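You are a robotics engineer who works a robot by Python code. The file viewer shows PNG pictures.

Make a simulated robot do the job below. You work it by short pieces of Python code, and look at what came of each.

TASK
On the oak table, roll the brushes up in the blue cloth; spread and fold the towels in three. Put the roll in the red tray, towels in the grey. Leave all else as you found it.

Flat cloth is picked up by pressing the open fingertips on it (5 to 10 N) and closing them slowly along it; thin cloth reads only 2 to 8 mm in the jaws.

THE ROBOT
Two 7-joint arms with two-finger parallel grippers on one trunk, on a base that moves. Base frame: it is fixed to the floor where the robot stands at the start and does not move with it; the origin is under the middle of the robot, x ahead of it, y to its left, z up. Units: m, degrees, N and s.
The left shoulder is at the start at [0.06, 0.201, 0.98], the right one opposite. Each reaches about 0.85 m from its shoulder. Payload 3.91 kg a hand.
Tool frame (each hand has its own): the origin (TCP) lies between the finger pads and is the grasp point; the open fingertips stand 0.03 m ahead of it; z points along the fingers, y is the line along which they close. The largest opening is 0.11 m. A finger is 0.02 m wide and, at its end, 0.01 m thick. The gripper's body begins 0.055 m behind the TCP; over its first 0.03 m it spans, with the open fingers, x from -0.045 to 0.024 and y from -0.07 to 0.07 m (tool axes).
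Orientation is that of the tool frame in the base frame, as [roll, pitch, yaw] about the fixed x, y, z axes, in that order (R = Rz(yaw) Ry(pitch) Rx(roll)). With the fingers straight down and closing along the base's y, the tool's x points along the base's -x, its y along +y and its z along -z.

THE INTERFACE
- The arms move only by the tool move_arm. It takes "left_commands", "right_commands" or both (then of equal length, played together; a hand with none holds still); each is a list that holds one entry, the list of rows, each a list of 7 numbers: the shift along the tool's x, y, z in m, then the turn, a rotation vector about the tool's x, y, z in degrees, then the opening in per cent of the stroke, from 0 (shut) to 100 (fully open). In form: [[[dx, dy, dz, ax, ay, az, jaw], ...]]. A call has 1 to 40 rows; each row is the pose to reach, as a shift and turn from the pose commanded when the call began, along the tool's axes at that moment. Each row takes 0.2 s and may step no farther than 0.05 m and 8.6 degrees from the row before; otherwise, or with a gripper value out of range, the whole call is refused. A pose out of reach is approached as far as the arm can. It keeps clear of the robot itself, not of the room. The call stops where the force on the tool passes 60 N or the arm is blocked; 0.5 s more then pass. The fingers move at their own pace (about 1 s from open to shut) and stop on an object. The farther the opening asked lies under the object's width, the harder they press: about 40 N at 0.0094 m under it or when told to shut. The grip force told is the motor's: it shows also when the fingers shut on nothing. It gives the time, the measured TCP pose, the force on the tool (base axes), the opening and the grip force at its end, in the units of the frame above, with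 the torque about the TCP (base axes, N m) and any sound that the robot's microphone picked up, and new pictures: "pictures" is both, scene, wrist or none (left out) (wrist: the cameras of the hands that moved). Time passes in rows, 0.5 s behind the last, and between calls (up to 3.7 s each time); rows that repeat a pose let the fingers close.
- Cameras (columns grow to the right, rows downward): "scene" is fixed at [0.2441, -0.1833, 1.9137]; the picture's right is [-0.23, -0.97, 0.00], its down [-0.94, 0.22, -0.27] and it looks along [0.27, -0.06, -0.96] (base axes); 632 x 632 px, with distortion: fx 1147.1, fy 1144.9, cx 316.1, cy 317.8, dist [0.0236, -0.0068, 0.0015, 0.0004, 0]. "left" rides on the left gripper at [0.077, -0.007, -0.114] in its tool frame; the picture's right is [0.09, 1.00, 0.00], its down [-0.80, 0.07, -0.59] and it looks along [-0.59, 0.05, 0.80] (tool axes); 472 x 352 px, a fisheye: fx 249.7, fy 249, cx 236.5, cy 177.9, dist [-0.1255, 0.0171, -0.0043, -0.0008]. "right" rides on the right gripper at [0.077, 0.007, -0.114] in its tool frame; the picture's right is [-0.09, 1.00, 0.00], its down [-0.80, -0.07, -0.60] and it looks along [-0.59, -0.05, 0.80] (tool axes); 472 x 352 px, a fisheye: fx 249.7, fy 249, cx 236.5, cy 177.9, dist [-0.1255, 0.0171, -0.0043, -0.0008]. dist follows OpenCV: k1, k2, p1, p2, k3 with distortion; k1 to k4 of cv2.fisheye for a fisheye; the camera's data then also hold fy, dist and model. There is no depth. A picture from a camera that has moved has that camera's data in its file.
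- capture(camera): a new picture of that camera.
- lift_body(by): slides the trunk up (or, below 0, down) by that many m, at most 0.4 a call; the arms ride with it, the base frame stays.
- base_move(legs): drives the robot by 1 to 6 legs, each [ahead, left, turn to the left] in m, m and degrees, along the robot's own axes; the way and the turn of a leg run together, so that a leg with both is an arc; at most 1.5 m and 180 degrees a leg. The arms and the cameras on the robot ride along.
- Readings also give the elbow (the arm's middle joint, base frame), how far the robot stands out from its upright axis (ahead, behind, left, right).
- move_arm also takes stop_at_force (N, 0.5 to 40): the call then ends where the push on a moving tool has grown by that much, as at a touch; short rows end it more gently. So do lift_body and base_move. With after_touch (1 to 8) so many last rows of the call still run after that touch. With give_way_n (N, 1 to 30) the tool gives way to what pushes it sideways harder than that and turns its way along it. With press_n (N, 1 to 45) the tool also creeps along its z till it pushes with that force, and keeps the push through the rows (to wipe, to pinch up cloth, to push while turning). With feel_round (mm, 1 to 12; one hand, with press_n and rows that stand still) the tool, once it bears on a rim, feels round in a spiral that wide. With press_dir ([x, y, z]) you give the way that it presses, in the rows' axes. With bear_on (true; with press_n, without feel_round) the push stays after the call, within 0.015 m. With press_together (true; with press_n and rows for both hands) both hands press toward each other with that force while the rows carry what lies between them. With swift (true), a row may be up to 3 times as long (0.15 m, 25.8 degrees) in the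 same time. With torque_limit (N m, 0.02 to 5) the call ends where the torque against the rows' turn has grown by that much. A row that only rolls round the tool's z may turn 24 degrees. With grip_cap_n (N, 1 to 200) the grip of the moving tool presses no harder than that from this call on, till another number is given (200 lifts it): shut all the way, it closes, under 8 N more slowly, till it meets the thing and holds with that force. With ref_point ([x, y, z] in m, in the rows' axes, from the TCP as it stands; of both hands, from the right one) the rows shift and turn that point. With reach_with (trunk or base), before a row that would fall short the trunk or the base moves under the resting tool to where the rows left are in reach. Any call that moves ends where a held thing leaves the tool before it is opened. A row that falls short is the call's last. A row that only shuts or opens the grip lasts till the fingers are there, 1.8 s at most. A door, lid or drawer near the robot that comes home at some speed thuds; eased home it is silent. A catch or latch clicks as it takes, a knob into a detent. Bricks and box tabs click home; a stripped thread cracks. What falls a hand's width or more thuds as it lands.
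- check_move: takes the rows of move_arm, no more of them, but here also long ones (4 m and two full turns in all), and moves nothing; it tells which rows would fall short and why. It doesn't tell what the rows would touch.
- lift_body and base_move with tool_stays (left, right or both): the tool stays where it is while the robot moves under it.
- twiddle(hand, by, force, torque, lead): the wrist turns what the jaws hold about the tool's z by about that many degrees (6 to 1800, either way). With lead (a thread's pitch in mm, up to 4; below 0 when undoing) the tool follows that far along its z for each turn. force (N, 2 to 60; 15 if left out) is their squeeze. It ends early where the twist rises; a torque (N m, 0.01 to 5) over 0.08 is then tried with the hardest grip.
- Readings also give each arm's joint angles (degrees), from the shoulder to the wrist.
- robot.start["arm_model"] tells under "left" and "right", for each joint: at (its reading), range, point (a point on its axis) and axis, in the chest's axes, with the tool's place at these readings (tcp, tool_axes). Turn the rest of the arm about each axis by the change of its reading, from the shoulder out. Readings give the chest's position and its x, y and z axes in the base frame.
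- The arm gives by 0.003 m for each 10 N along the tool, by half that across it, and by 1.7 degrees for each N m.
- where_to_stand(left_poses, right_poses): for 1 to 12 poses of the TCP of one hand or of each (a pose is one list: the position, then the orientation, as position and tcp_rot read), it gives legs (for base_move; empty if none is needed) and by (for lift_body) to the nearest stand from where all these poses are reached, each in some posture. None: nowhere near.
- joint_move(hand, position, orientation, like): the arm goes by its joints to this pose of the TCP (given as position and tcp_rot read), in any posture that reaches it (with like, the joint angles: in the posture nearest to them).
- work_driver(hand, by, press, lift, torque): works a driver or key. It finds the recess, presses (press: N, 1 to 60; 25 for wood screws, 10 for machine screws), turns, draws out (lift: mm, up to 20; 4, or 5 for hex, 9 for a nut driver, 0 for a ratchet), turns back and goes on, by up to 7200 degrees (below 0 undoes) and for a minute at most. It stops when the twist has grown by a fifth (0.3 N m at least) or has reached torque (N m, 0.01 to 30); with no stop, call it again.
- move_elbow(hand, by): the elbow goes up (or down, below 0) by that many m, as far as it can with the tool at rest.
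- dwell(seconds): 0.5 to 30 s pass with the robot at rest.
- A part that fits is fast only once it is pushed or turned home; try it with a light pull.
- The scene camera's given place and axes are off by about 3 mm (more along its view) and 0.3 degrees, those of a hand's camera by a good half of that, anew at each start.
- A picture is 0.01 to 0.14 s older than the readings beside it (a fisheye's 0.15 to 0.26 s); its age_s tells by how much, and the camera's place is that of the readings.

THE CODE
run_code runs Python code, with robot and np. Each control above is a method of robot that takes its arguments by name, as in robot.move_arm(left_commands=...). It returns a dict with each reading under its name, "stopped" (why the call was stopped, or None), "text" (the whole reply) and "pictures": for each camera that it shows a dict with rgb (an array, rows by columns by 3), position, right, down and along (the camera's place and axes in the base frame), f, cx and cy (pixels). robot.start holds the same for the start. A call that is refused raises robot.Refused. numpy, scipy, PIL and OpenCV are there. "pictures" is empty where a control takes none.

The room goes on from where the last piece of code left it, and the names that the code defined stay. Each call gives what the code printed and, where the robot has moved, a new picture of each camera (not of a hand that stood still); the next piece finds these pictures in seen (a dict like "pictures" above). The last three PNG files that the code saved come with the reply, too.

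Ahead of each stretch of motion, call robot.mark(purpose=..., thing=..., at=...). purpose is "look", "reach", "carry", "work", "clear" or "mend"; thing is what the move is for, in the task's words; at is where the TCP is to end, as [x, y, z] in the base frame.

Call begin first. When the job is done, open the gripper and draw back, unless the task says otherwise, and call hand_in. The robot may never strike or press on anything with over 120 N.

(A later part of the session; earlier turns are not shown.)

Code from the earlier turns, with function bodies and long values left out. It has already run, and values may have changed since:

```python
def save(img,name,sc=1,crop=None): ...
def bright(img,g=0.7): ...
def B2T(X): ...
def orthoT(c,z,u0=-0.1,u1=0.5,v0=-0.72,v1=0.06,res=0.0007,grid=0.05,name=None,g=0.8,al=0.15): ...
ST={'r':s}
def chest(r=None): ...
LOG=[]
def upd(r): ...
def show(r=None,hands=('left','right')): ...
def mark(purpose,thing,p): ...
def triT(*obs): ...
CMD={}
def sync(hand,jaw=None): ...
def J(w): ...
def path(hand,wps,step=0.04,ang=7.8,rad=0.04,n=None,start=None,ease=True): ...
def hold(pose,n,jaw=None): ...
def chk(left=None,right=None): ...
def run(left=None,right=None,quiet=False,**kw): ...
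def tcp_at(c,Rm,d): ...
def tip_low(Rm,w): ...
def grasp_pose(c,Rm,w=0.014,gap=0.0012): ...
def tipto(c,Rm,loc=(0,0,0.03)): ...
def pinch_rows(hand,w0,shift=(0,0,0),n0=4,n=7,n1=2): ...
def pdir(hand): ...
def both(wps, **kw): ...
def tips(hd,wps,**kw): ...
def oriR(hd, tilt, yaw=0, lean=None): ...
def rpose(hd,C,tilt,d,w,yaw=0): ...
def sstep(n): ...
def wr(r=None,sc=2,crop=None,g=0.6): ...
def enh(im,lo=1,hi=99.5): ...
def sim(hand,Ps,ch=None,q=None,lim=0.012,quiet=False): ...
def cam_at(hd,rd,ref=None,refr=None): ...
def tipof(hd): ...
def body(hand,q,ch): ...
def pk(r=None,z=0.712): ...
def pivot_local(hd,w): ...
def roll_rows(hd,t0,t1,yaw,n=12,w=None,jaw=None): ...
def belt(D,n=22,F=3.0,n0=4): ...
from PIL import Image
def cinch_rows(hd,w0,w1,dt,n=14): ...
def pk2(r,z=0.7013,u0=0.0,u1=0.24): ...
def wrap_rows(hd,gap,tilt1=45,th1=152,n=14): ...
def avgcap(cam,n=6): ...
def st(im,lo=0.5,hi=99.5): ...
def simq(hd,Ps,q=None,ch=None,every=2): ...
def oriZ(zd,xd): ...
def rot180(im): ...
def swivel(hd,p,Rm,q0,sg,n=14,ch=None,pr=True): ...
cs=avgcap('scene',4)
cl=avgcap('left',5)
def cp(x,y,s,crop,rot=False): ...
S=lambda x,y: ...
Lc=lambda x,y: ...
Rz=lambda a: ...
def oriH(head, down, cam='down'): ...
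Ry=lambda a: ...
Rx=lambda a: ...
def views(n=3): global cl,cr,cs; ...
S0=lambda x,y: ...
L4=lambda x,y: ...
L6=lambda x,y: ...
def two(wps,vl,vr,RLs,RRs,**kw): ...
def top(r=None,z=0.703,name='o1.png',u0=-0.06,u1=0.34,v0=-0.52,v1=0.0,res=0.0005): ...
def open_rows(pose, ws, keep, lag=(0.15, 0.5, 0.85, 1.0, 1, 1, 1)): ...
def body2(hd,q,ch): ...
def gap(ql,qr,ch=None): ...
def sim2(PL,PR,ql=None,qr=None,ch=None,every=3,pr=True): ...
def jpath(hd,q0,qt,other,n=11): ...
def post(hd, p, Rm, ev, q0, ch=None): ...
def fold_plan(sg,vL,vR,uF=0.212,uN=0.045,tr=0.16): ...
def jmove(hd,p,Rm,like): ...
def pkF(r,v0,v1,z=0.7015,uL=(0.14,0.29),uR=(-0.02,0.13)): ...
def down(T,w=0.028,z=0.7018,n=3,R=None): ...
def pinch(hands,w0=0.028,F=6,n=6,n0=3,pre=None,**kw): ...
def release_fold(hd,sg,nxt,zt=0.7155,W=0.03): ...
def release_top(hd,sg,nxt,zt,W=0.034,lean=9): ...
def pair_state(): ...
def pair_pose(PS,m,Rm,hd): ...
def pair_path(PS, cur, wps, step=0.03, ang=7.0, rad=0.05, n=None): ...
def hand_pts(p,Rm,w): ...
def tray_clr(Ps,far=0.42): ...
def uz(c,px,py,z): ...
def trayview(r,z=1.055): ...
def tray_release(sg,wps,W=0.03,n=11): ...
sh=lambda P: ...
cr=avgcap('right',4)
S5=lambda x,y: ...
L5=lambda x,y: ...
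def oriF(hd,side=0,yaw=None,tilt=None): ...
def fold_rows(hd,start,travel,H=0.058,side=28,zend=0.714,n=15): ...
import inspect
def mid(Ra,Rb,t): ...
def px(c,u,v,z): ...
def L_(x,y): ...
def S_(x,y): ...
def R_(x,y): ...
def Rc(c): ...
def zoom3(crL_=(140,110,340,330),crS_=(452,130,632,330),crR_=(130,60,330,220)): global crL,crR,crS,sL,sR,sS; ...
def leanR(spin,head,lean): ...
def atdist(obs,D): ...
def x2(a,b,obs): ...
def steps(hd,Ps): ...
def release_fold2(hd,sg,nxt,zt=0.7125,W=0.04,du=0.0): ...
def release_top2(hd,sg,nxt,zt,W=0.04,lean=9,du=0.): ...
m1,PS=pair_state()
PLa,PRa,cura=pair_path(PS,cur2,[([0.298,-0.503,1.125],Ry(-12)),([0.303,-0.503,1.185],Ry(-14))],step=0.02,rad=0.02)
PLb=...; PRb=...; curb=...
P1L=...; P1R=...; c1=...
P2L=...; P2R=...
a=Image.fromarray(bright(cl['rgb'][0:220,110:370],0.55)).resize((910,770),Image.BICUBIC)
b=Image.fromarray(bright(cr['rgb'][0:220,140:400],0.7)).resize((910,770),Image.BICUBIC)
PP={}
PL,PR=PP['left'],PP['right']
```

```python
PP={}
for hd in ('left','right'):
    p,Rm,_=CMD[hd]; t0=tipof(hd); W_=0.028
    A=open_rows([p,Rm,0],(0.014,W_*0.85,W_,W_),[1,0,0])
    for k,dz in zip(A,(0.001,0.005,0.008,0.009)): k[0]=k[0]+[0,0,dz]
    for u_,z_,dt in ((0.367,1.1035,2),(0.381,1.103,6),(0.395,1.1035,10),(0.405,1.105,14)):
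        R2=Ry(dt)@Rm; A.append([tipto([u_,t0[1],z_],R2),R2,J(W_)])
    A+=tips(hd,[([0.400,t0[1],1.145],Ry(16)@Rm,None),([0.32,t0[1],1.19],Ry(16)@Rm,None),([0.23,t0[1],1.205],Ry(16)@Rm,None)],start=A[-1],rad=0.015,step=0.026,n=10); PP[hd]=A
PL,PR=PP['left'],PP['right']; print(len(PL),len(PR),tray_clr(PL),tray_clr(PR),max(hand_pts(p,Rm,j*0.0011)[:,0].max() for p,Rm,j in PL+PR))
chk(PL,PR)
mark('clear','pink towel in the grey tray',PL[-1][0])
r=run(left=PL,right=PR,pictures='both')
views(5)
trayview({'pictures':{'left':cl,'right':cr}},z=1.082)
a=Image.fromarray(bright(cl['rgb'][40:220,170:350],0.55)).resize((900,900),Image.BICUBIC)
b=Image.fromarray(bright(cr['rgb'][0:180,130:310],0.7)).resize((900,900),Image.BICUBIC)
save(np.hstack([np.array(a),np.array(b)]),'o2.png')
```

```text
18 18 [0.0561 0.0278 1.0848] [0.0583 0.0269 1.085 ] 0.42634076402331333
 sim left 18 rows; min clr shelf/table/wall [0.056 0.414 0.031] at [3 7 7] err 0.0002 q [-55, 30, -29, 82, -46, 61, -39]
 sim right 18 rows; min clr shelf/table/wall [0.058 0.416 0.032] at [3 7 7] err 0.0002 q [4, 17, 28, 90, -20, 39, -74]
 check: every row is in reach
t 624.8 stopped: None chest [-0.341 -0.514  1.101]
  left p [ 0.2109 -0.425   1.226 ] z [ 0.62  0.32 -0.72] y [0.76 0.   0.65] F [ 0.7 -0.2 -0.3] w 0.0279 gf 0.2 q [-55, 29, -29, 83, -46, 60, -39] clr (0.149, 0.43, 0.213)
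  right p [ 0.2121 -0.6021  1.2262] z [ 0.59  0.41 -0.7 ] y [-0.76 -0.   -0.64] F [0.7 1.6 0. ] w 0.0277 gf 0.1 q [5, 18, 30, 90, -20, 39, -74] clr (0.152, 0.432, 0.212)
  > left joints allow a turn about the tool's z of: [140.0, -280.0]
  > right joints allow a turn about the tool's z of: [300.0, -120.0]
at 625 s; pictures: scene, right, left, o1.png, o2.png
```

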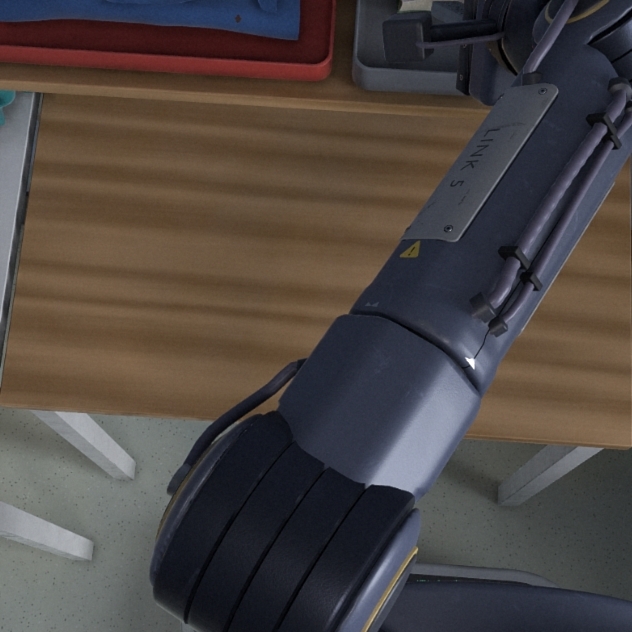

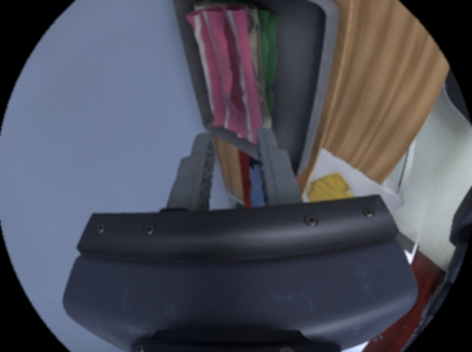

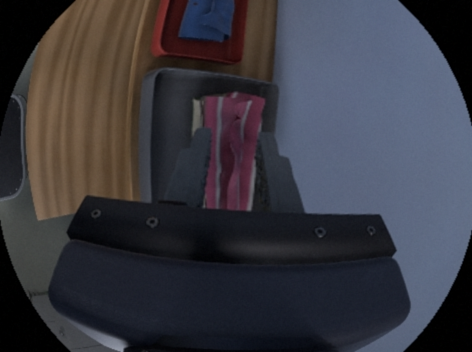

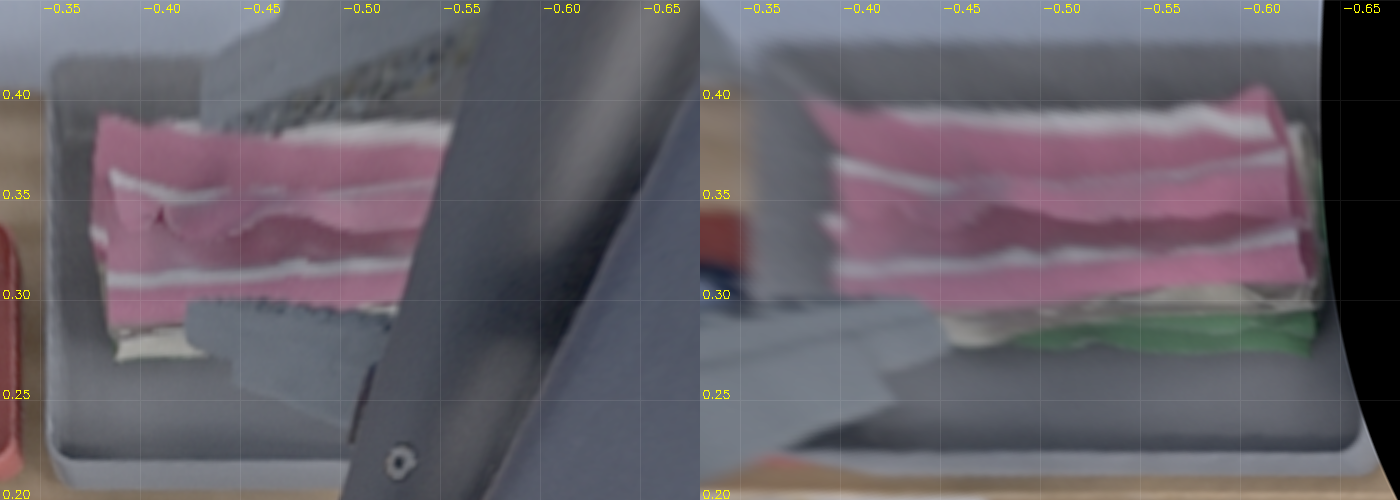

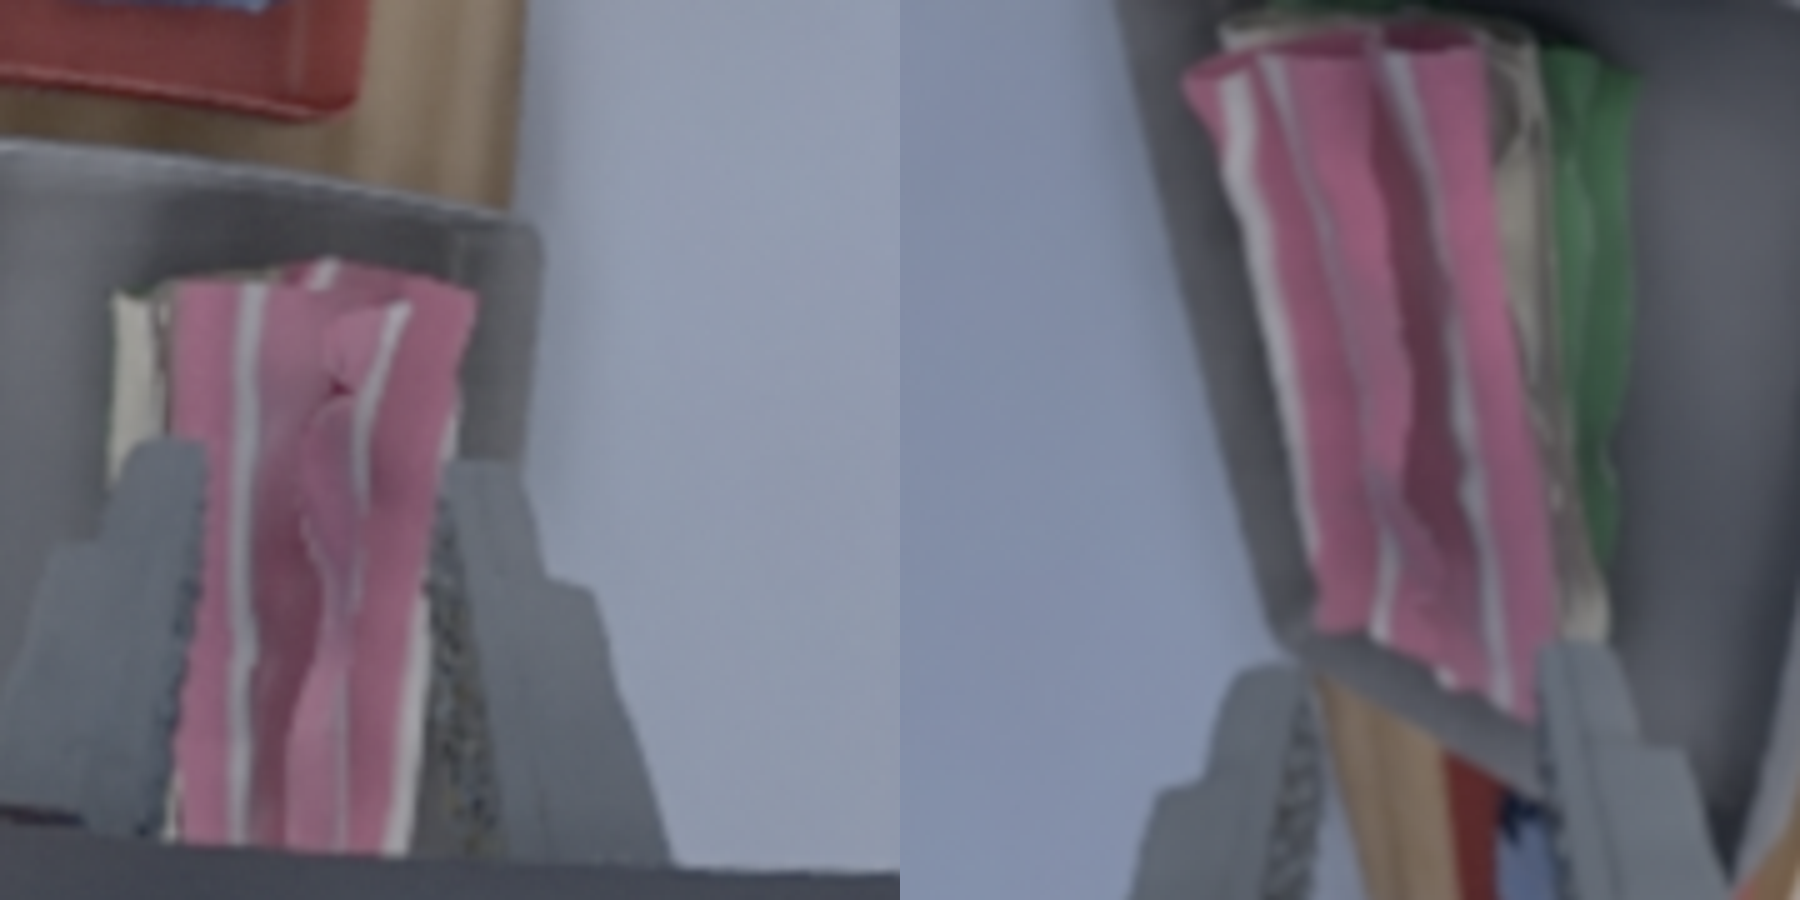

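```python
old={'left':cl,'right':cr}
RS={hd:Ry(-16)@CMD[hd][1] for hd in ('left','right')}; VS={'left':-0.422,'right':-0.582}
print({hd:RS[hd][:,2].round(2) for hd in RS})
W_=0.045
PL=tips('left',[([0.30,VS['left'],1.17],RS['left'],J(W_)),([0.338,VS['left'],1.128],RS['left'],J(W_))],step=0.026)
PR=tips('right',[([0.30,VS['right'],1.17],RS['right'],J(W_)),([0.344,VS['right'],1.128],RS['right'],J(W_))],n=len(PL),step=0.026)
print(tray_clr(PL),tray_clr(PR)); sim2(PL,PR,pr=False); chk(PL,PR)
mark('mend','pink towel: stroke out the curled hem',PL[-1][0])
r=run(left=PL,right=PR,pictures='both')
views(5)
trayview({'pictures':{'left':cl,'right':cr}},z=1.082)
a=Image.fromarray(bright(cl['rgb'][40:220,150:330],0.55)).resize((900,900),Image.BICUBIC)
b=Image.fromarray(bright(cr['rgb'][20:200,150:330],0.65)).resize((900,900),Image.BICUBIC)
save(np.hstack([np.array(a),np.array(b)]),'o2.png')
```

```text
{'left': array([ 0.39,  0.32, -0.86]), 'right': array([ 0.37,  0.41, -0.83])}
[0.0745 0.0727 1.1116] [0.0766 0.0675 1.111 ]
 => min gap 0.064 min clr [0.074 0.43  0.07 ] err 0.0001
 sim left 7 rows; min clr shelf/table/wall [0.074 0.43  0.076] at [6 0 6] err 0.0001 q [-33, 56, -21, 44, -28, 74, -62]
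 sim right 7 rows; min clr shelf/table/wall [0.078 0.432 0.07 ] at [6 0 6] err 0.0001 q [0, 48, 27, 52, -22, 62, -78]
 check: every row is in reach
t 626.6 stopped: None chest [-0.34  -0.514  1.101]
  left p [ 0.3262 -0.4314  1.1552] z [ 0.39  0.31 -0.87] y [0.91 0.01 0.41] F [ 0.3 -0.2 -0.1] w 0.0438 gf 0.0 q [-33, 55, -21, 44, -28, 75, -62] clr (0.077, 0.429, 0.077)
  right p [ 0.3333 -0.5956  1.1528] z [ 0.38  0.4  -0.84] y [-0.91 -0.   -0.41] F [0.4 1.6 0.3] w 0.0435 gf 0.1 q [-1, 47, 26, 52, -22, 62, -78] clr (0.079, 0.432, 0.071)
  > left joints allow a turn about the tool's z of: [110.0, -250.0]
  > right joints allow a turn about the tool's z of: [270.0, -100.0]
at 627 s; pictures: scene, right, left, o1.png, o2.png
```

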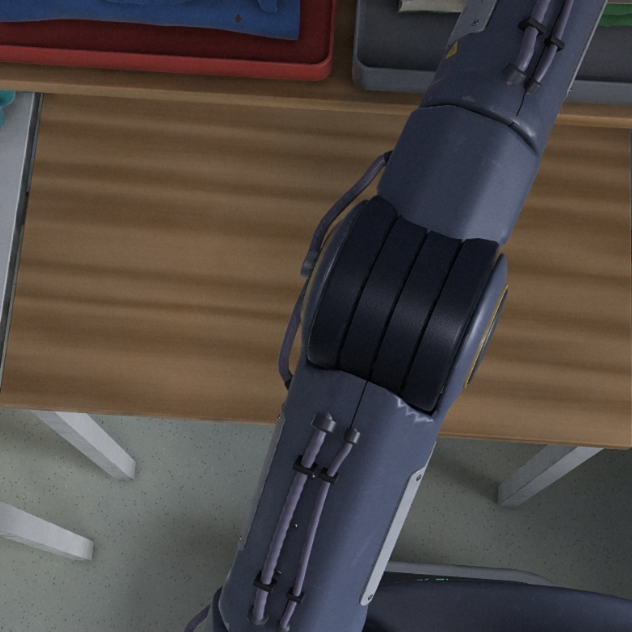

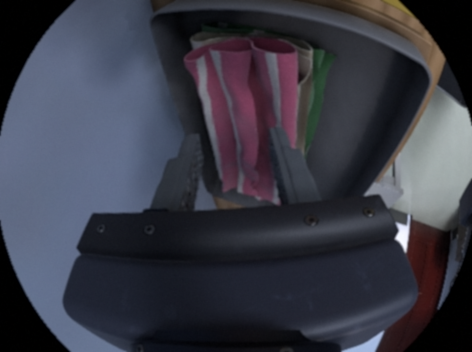

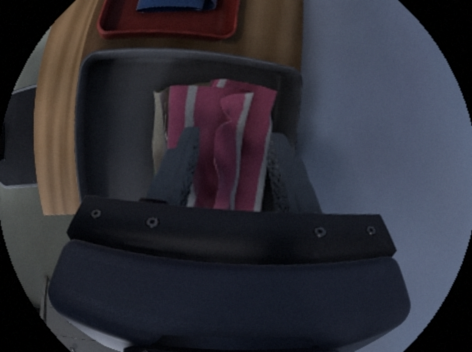

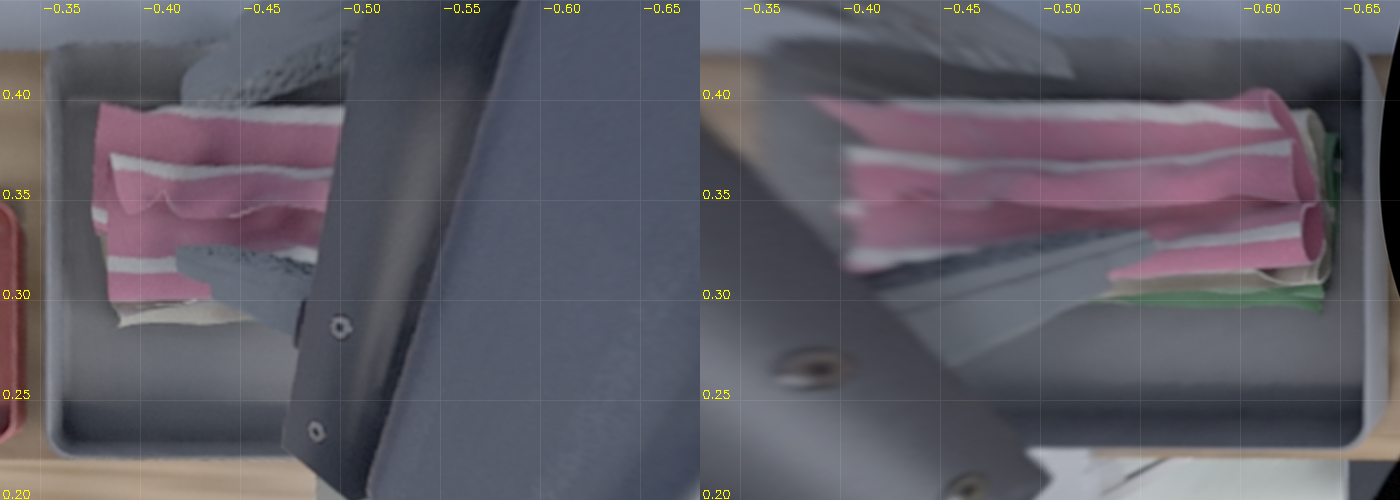

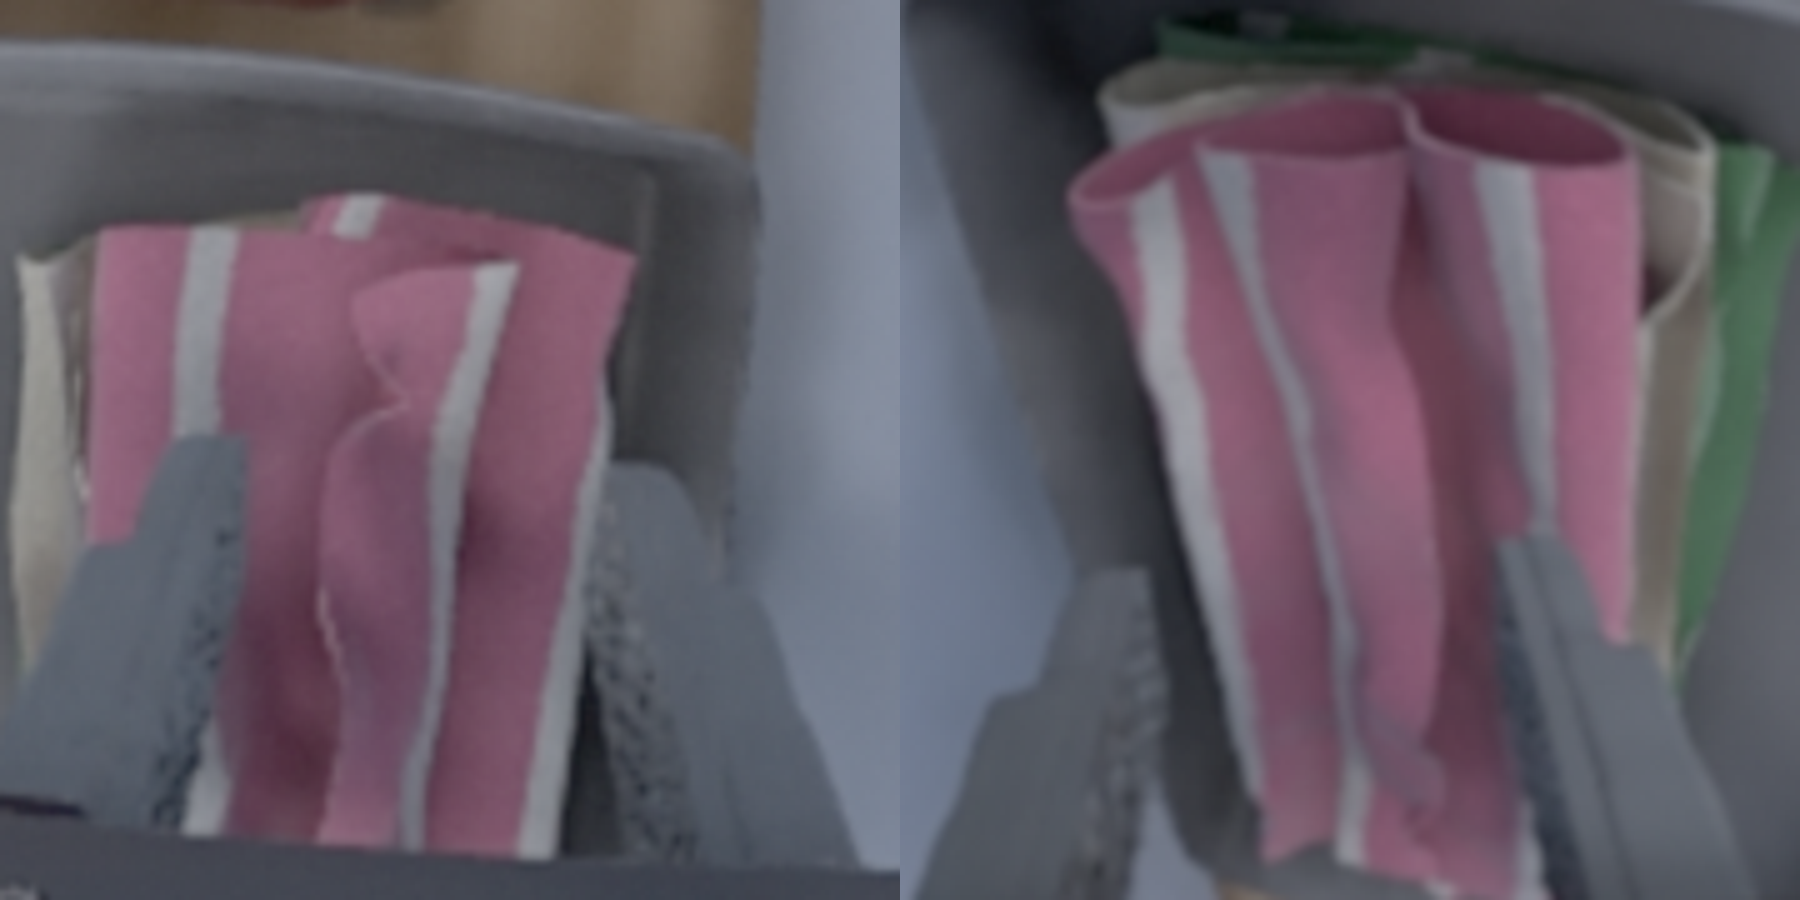

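```python
def ol(x,y): return (old['left'],*cp(x,y,5,(170,40)))
def nl(x,y): return (cl,*cp(x,y,5,(150,40)))
def orr(x,y): return (old['right'],*cp(x-900,y,5,(130,0)))
def nr(x,y): return (cr,*cp(x-900,y,5,(150,20)))
print('L stripe5 end',triT(ol(400,303),nl(498,264)))
print('L hem notch',triT(ol(347,392),nl(408,403)))
print('L hem corner',triT(ol(322,330),nl(352,298)))
print('L stripe4 end',triT(ol(254,286),nl(216,228)))
print('L apex end',triT(ol(174,284),nl(100,230)))
print('L far corner',triT(ol(477,296),nl(637,260)))
print('L inner stripe end',triT(ol(328,260),nl(366,196)))
print('L beige corner',triT(ol(113,292),nl(20,258)))
print('R stripe5 end',triT(orr(1268,58),nr(1222,150)))
print('R hem corner',triT(orr(1370,57),nr(1405,150)))
print('R stripe4 end',triT(orr(1398,54),nr(1503,163)))
print('R apex',triT(orr(1480,48),nr(1637,155)))
print('R far apex',triT(orr(1185,78),nr(1070,200)))
print('R far stripe',triT(orr(1233,78),nr(1152,190)))
print('R valley',triT(orr(1372,32),nr(1400,98)))
print('R green corner',triT(orr(1643,72),nr(1800,168)))
print(B2T(np.array(cl['position'])),B2T(np.array(cr['position'])),B2T(np.array(old['left']['position'])),B2T(np.array(old['right']['position'])))
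```

```text
L stripe5 end (array([ 0.3796, -0.3849,  1.0639]), [0.0001, 0.0001])
L hem notch (array([ 0.3654, -0.4133,  1.0599]), [0.0004, 0.0004])
L hem corner (array([ 0.3507, -0.3945,  1.0633]), [0.0004, 0.0004])
L stripe4 end (array([ 0.3229, -0.3833,  1.0663]), [0.0005, 0.0005])
L apex end (array([ 0.3041, -0.3841,  1.0566]), [0.0006, 0.0006])
L far corner (array([ 0.4092, -0.38  ,  1.0675]), [0.0, 0.0])
L inner stripe end (array([ 0.3521, -0.3743,  1.0614]), [0.0001, 0.0001])
L beige corner (array([ 0.291 , -0.388 ,  1.0477]), [0.0006, 0.0006])
R stripe5 end (array([ 0.3833, -0.6177,  1.0713]), [0.0011, 0.0011])
R hem corner (array([ 0.356 , -0.6179,  1.0641]), [0.0006, 0.0006])
R stripe4 end (array([ 0.3377, -0.6249,  1.0747]), [0.0005, 0.0005])
R apex (array([ 0.3203, -0.627 ,  1.0673]), [0.0004, 0.0004])
R far apex (array([ 0.4068, -0.6122,  1.0805]), [0.0003, 0.0003])
R far stripe (array([ 0.3959, -0.6103,  1.0735]), [0.0006, 0.0006])
R valley (array([ 0.3583, -0.6246,  1.0594]), [0.0012, 0.0012])
R green corner (array([ 0.2977, -0.6155,  1.0354]), [0.0, 0.0])
[ 0.26468818 -0.39348954  1.2732    ] [ 0.29715015 -0.71225694  1.2171    ] [ 0.11918937 -0.38738088  1.3224    ] [ 0.15996701 -0.71905951  1.2775    ]
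at 627 s; pictures: none, as the robot has not moved
```

```python
def oriU(hd,t,side=0): return Ry(t)@Rx(side)@oriZ([0,0,-1],[0,1 if hd=='left' else -1,0])
def near_pose(hd,c,t,W):
    # c: middle of the near fingertip's face
    Rm=oriU(hd,t); yf=Rm[:,1]*np.sign(Rm[0,1]); return [np.array(c,float)+yf*(W/2+0.005)-Rm[:,2]*0.03,Rm,J(W)]
CN={'left':np.array([0.327,-0.426,1.060]),'right':np.array([0.333,-0.588,1.060])}
PP={};SS={}
for hd in CN:
    a=near_pose(hd,CN[hd]+[0,0,0.036],7,0.); b=near_pose(hd,CN[hd],4,0.)
    PP[hd]=path(hd,[(a[0],a[1],0.),(b[0],b[1],0.)],step=0.016,ang=6,rad=0.012,n=9)
    SS[hd]=[near_pose(hd,CN[hd],4+5*f,W*1.0) for f,W in zip(np.linspace(0,1,6),np.linspace(0.014,0.062,6))]
    print(hd,[round(k[2]) for k in PP[hd]],tray_clr(PP[hd]),tray_clr(SS[hd]),round(max(hand_pts(p,Rm,j*0.0011)[:,0].max() for p,Rm,j in PP[hd]+SS[hd]),4))
sim2(PP['left']+SS['left'],PP['right']+SS['right'],every=4); chk(PP['left']+SS['left'],PP['right']+SS['right'])
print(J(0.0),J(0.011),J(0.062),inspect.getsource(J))
```

```text
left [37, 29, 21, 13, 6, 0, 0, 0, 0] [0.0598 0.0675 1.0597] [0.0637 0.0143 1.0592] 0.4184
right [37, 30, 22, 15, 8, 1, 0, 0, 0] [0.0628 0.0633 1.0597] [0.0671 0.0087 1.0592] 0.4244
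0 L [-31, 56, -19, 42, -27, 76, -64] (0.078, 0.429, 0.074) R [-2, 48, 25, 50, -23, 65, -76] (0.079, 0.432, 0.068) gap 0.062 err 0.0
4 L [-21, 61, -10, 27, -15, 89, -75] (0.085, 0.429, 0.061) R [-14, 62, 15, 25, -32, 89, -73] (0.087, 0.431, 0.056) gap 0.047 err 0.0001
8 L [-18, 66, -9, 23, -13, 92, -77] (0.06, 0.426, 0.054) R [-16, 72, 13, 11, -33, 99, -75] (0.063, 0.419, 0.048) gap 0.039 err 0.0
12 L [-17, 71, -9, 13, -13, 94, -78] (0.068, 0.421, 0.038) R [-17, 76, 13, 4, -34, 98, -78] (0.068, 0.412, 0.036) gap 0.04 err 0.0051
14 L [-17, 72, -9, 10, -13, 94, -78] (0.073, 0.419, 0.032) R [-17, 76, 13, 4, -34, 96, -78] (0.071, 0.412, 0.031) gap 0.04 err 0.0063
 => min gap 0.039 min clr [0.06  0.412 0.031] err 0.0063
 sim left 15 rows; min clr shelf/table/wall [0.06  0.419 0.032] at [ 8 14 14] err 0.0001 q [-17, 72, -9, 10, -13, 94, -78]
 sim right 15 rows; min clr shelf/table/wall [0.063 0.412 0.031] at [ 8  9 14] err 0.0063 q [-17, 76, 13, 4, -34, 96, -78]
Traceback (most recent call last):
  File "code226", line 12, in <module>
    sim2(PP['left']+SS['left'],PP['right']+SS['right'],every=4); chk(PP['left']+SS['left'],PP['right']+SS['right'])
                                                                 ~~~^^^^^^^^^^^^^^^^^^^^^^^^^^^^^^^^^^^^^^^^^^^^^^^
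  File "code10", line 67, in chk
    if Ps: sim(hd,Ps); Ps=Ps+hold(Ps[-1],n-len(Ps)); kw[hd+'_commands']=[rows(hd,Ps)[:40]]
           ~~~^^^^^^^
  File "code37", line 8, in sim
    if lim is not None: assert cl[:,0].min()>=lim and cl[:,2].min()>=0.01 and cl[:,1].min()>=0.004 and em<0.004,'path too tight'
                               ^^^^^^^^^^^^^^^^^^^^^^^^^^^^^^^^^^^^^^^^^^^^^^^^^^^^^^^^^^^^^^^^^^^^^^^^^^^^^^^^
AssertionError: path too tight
at 627 s; pictures: none, as the robot has not moved
```

```python
print(sorted(set((round(float(chest(L)[0][0]),2),round(float(chest(L)[0][1]),2)) for L in LOG)))
print([ln for ln in ST['r']['text'].split('\n') if ln.startswith(('stands','robot x'))])
ch=chest(); ch3=(ch[0]+[0.04,0,0],)+tuple(ch[1:])
sim2(PP['left']+SS['left'],PP['right']+SS['right'],ch=ch3,every=7)
ch4=(ch[0]+[0.0,0,0.07],)+tuple(ch[1:])
sim2(PP['left']+SS['left'],PP['right']+SS['right'],ch=ch4,every=7)
orthoT(cs,0.12,u0=-0.35,u1=0.15,v0=-0.85,v1=-0.2,res=0.0008,name='o1.png',g=0.6,al=0.1)
```

```text
[(-0.38, -0.28), (-0.34, -0.51)]
['robot x, y, heading: [0.0774, -0.3044, -17.7]', 'stands out: [0.72, 0.29, 0.3, 0.36]']
0 L [-36, 48, -21, 57, -28, 71, -59] (0.078, 0.407, 0.074) R [0, 41, 25, 63, -23, 59, -73] (0.079, 0.41, 0.068) gap 0.064 err 0.0
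7 L [-21, 54, -10, 45, -12, 82, -73] (0.063, 0.407, 0.055) R [-14, 58, 14, 41, -32, 87, -66] (0.066, 0.41, 0.049) gap 0.041 err 0.0001
14 L [-20, 57, -10, 40, -13, 80, -74] (0.073, 0.407, 0.032) R [-14, 61, 14, 35, -34, 85, -68] (0.077, 0.41, 0.026) gap 0.04 err 0.0
 => min gap 0.04 min clr [0.06  0.407 0.026] err 0.0002
0 L [-31, 57, -20, 52, -28, 65, -58] (0.078, 0.462, 0.074) R [1, 50, 24, 59, -24, 54, -76] (0.079, 0.463, 0.068) gap 0.063 err 0.0002
7 L [-16, 65, -8, 36, -14, 80, -75] (0.063, 0.444, 0.055) R [-12, 69, 12, 29, -32, 84, -70] (0.066, 0.444, 0.049) gap 0.04 err 0.0001
14 L [-16, 69, -8, 29, -14, 78, -76] (0.073, 0.439, 0.032) R [-13, 74, 12, 20, -33, 84, -73] (0.077, 0.439, 0.026) gap 0.04 err 0.0001
 => min gap 0.04 min clr [0.06  0.439 0.026] err 0.0002
at 627 s; pictures: o1.png
```

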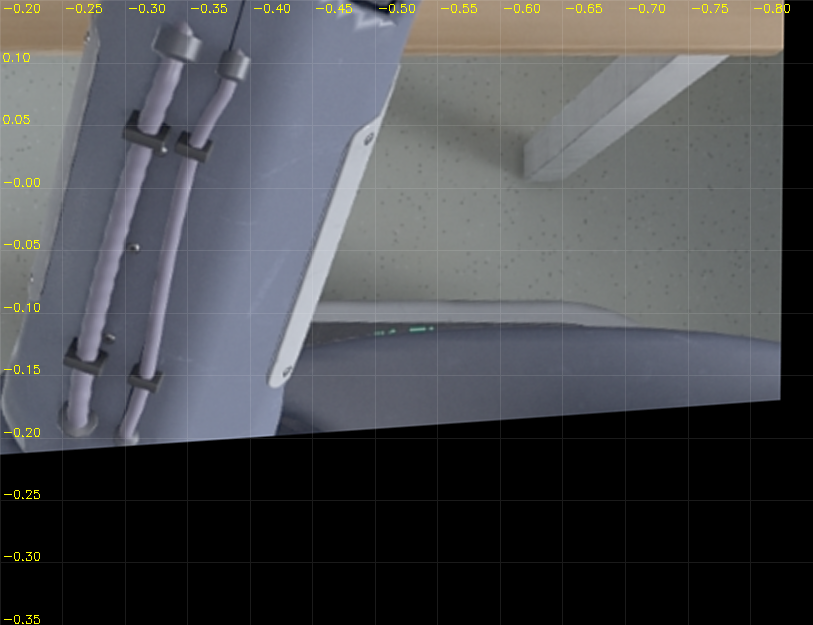

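```python
mark('mend','pink towel: stroke out the curled hem',near_pose('left',CN['left'],5,0.)[0])
r=upd(robot.lift_body(by=0.09,tool_stays='both')); sync('left'); sync('right'); show(r)
PP={}
for hd in CN:
    a=near_pose(hd,CN[hd]+[0,0,0.040],8,0.); b=near_pose(hd,CN[hd]+[0,0,0.003],4.5,0.)
    CMD[hd][2]=J(0.044)
    PP[hd]=path(hd,[(a[0],a[1],0.),(b[0],b[1],0.)],step=0.016,ang=6,rad=0.012,n=10)
    for i,k in enumerate(PP[hd]): k[2]=0.
    print([(round(float((p+Rm[:,2]*0.03)[0]),3),round(float(p[2]+tip_low(Rm,0.0)),3)) for p,Rm,j in PP[hd]])
sim2(PP['left'],PP['right'],every=9); chk(PP['left'],PP['right'])
r=run(left=PP['left'],right=PP['right'],grip_cap_n=30,pictures='both')
views(4)
a=Image.fromarray(bright(cl['rgb'][40:220,150:330],0.55)).resize((900,900),Image.BICUBIC)
b=Image.fromarray(bright(cr['rgb'][20:200,150:330],0.6)).resize((900,900),Image.BICUBIC)
save(np.hstack([np.array(a),np.array(b)]),'o2.png')
print(tipof('left'),tipof('right'))
```

```text
t 628.0 stopped: None chest [-0.34  -0.514  1.145]
  left p [ 0.3264 -0.4313  1.154 ] z [ 0.39  0.31 -0.87] y [0.91 0.01 0.41] F [ 0.3 -0.1 -0.2] w 0.0438 gf 0.0 q [-33, 56, -22, 51, -29, 68, -58] clr (0.076, 0.461, 0.077)
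  right p [ 0.3327 -0.5958  1.1524] z [ 0.37  0.4  -0.84] y [-0.91 -0.   -0.41] F [0.6 1.5 0.3] w 0.0435 gf 0.1 q [2, 48, 26, 59, -23, 55, -77] clr (0.079, 0.463, 0.072)
  > right hand out of reach, approached as far as the arm can: row 1
[(0.338, 1.119), (0.337, 1.115), (0.336, 1.111), (0.335, 1.107), (0.334, 1.103), (0.332, 1.096), (0.332, 1.086), (0.332, 1.075), (0.332, 1.066), (0.332, 1.063)]
[(0.344, 1.117), (0.343, 1.114), (0.342, 1.11), (0.341, 1.107), (0.34, 1.103), (0.339, 1.098), (0.338, 1.088), (0.338, 1.076), (0.338, 1.066), (0.338, 1.063)]
0 L [-32, 56, -20, 49, -27, 69, -60] (0.077, 0.462, 0.074) R [0, 49, 25, 56, -24, 57, -76] (0.079, 0.463, 0.069) gap 0.064 err 0.0
9 L [-17, 65, -9, 33, -13, 83, -76] (0.062, 0.443, 0.055) R [-13, 69, 14, 26, -33, 88, -71] (0.064, 0.443, 0.049) gap 0.04 err 0.0
 => min gap 0.04 min clr [0.062 0.443 0.049] err 0.0002
 sim left 10 rows; min clr shelf/table/wall [0.062 0.443 0.055] at [9 9 8] err 0.0001 q [-17, 65, -9, 33, -13, 83, -76]
 sim right 10 rows; min clr shelf/table/wall [0.064 0.443 0.049] at [9 9 9] err 0.0002 q [-13, 69, 14, 26, -33, 88, -71]
 check: every row is in reach
t 631.2 stopped: None chest [-0.339 -0.513  1.145]
  left p [ 0.3302 -0.4259  1.0943] z [ 0.08 -0.   -1.  ] y [ 1.   -0.01  0.08] F [-0.2  0.2  0. ] w 0.0 gf 30.7 q [-17, 64, -8, 34, -13, 82, -76] clr (0.063, 0.444, 0.056)
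  right p [ 0.336  -0.5877  1.0935] z [ 0.08  0.   -1.  ] y [-1.   -0.   -0.08] F [0.4 1.2 0.5] w 0.0 gf 31.2 q [-13, 68, 13, 27, -33, 88, -70] clr (0.065, 0.444, 0.05)
  > left joints allow a turn about the tool's z of: [100.0, -260.0]
  > right joints allow a turn about the tool's z of: [250.0, -100.0]
[ 0.33264084 -0.42589122  1.06440088] [ 0.33836584 -0.58768016  1.06359663]
at 631 s; pictures: scene, right, left, o2.png
```

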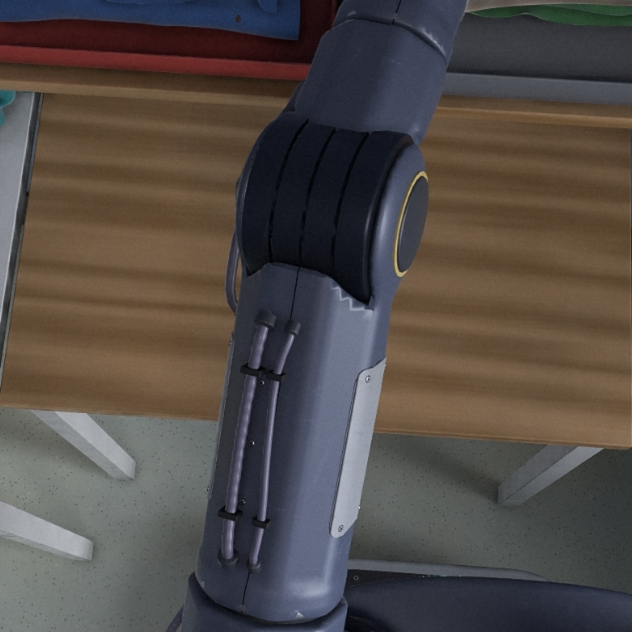

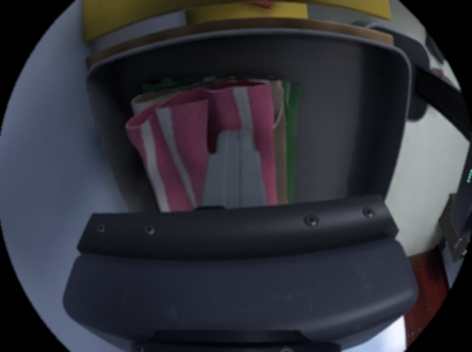

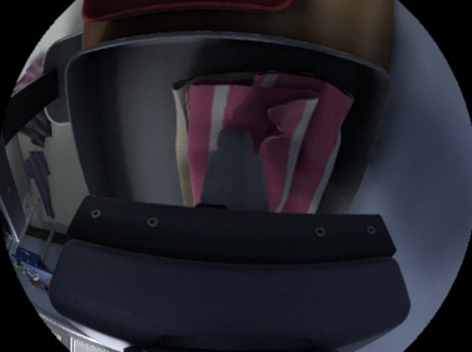

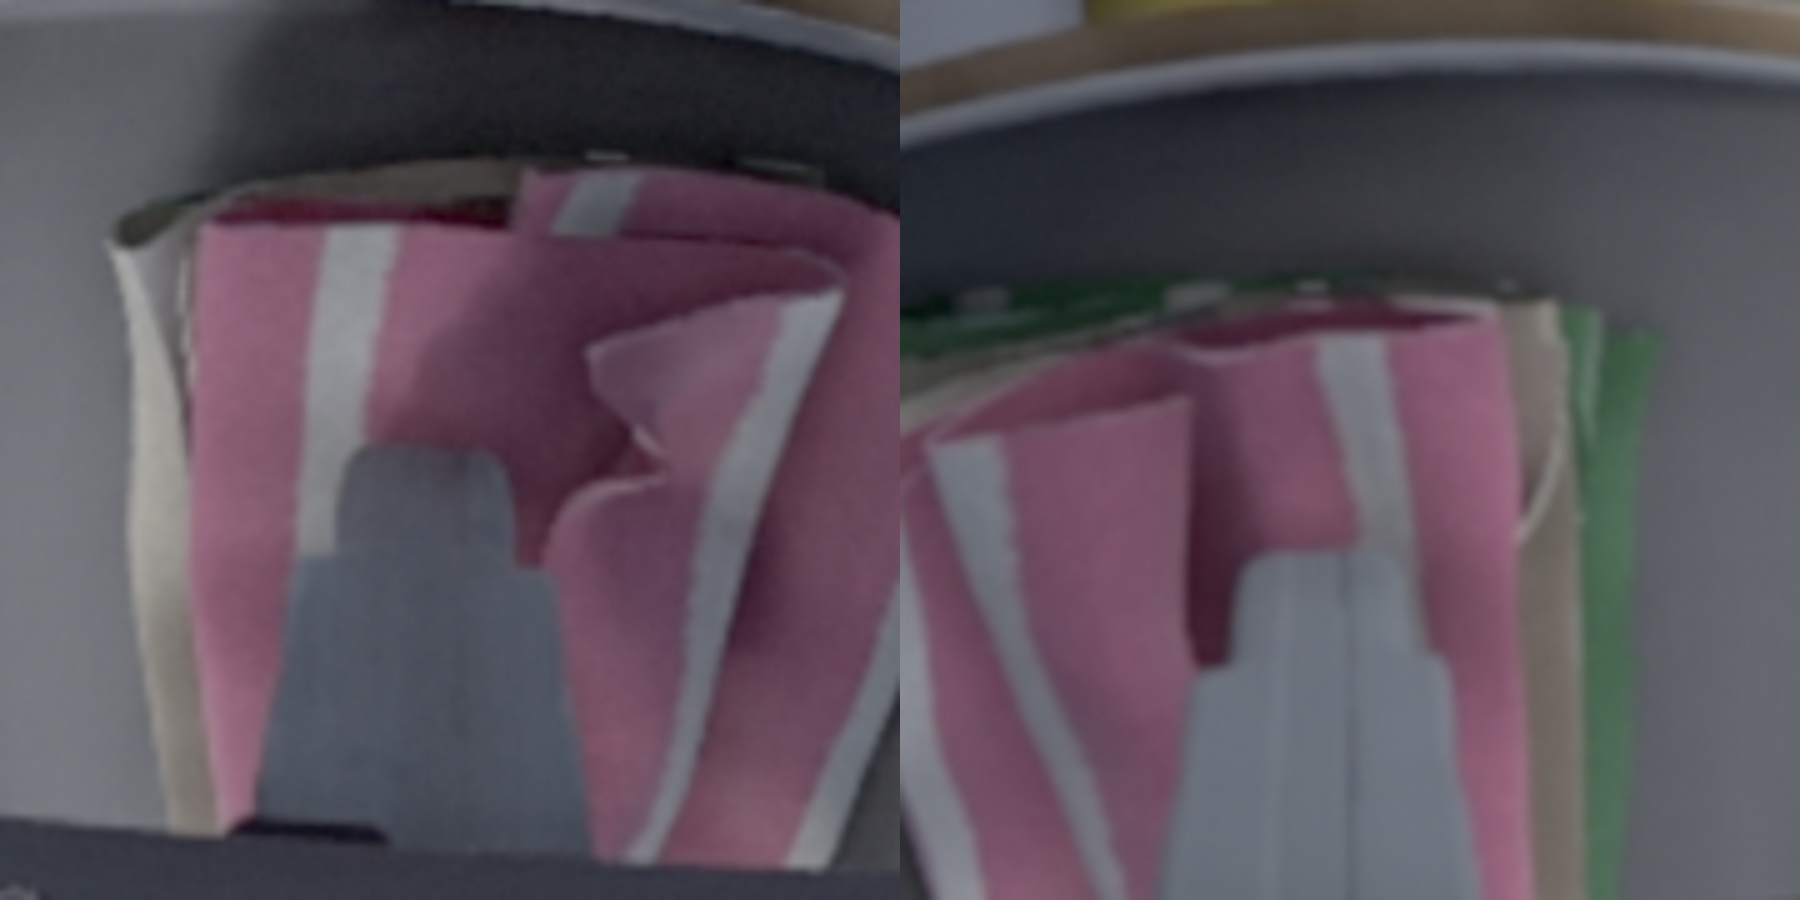

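```python
r=run(left=hold(CMD['left'],5),right=hold(CMD['right'],5),press_n=2.5,pictures='both')
print(tipof('left'),tipof('right'))
views(3)
a=Image.fromarray(bright(cl['rgb'][40:220,150:330],0.55)).resize((900,900),Image.BICUBIC)
b=Image.fromarray(bright(cr['rgb'][20:200,150:330],0.6)).resize((900,900),Image.BICUBIC)
save(np.hstack([np.array(a),np.array(b)]),'o2.png')
```

```text
t 632.6 stopped: None chest [-0.339 -0.513  1.145]
  left p [ 0.3306 -0.4258  1.0892] z [ 0.08 -0.   -1.  ] y [ 1.   -0.01  0.08] F [-0.2  0.   0.3] w 0.0 gf 30.5 q [-17, 64, -8, 34, -13, 82, -76] clr (0.058, 0.44, 0.056)
  right p [ 0.3357 -0.5875  1.09  ] z [ 0.08  0.   -1.  ] y [-1.   -0.   -0.08] F [0.3 1.  0.7] w 0.0 gf 30.8 q [-13, 68, 13, 28, -33, 87, -70] clr (0.062, 0.441, 0.05)
  > left joints allow a turn about the tool's z of: [100.0, -260.0]
  > right joints allow a turn about the tool's z of: [250.0, -100.0]
[ 0.33302275 -0.42577227  1.05930088] [ 0.33811541 -0.58754868  1.06009663]
at 633 s; pictures: scene, right, left, o2.png
```

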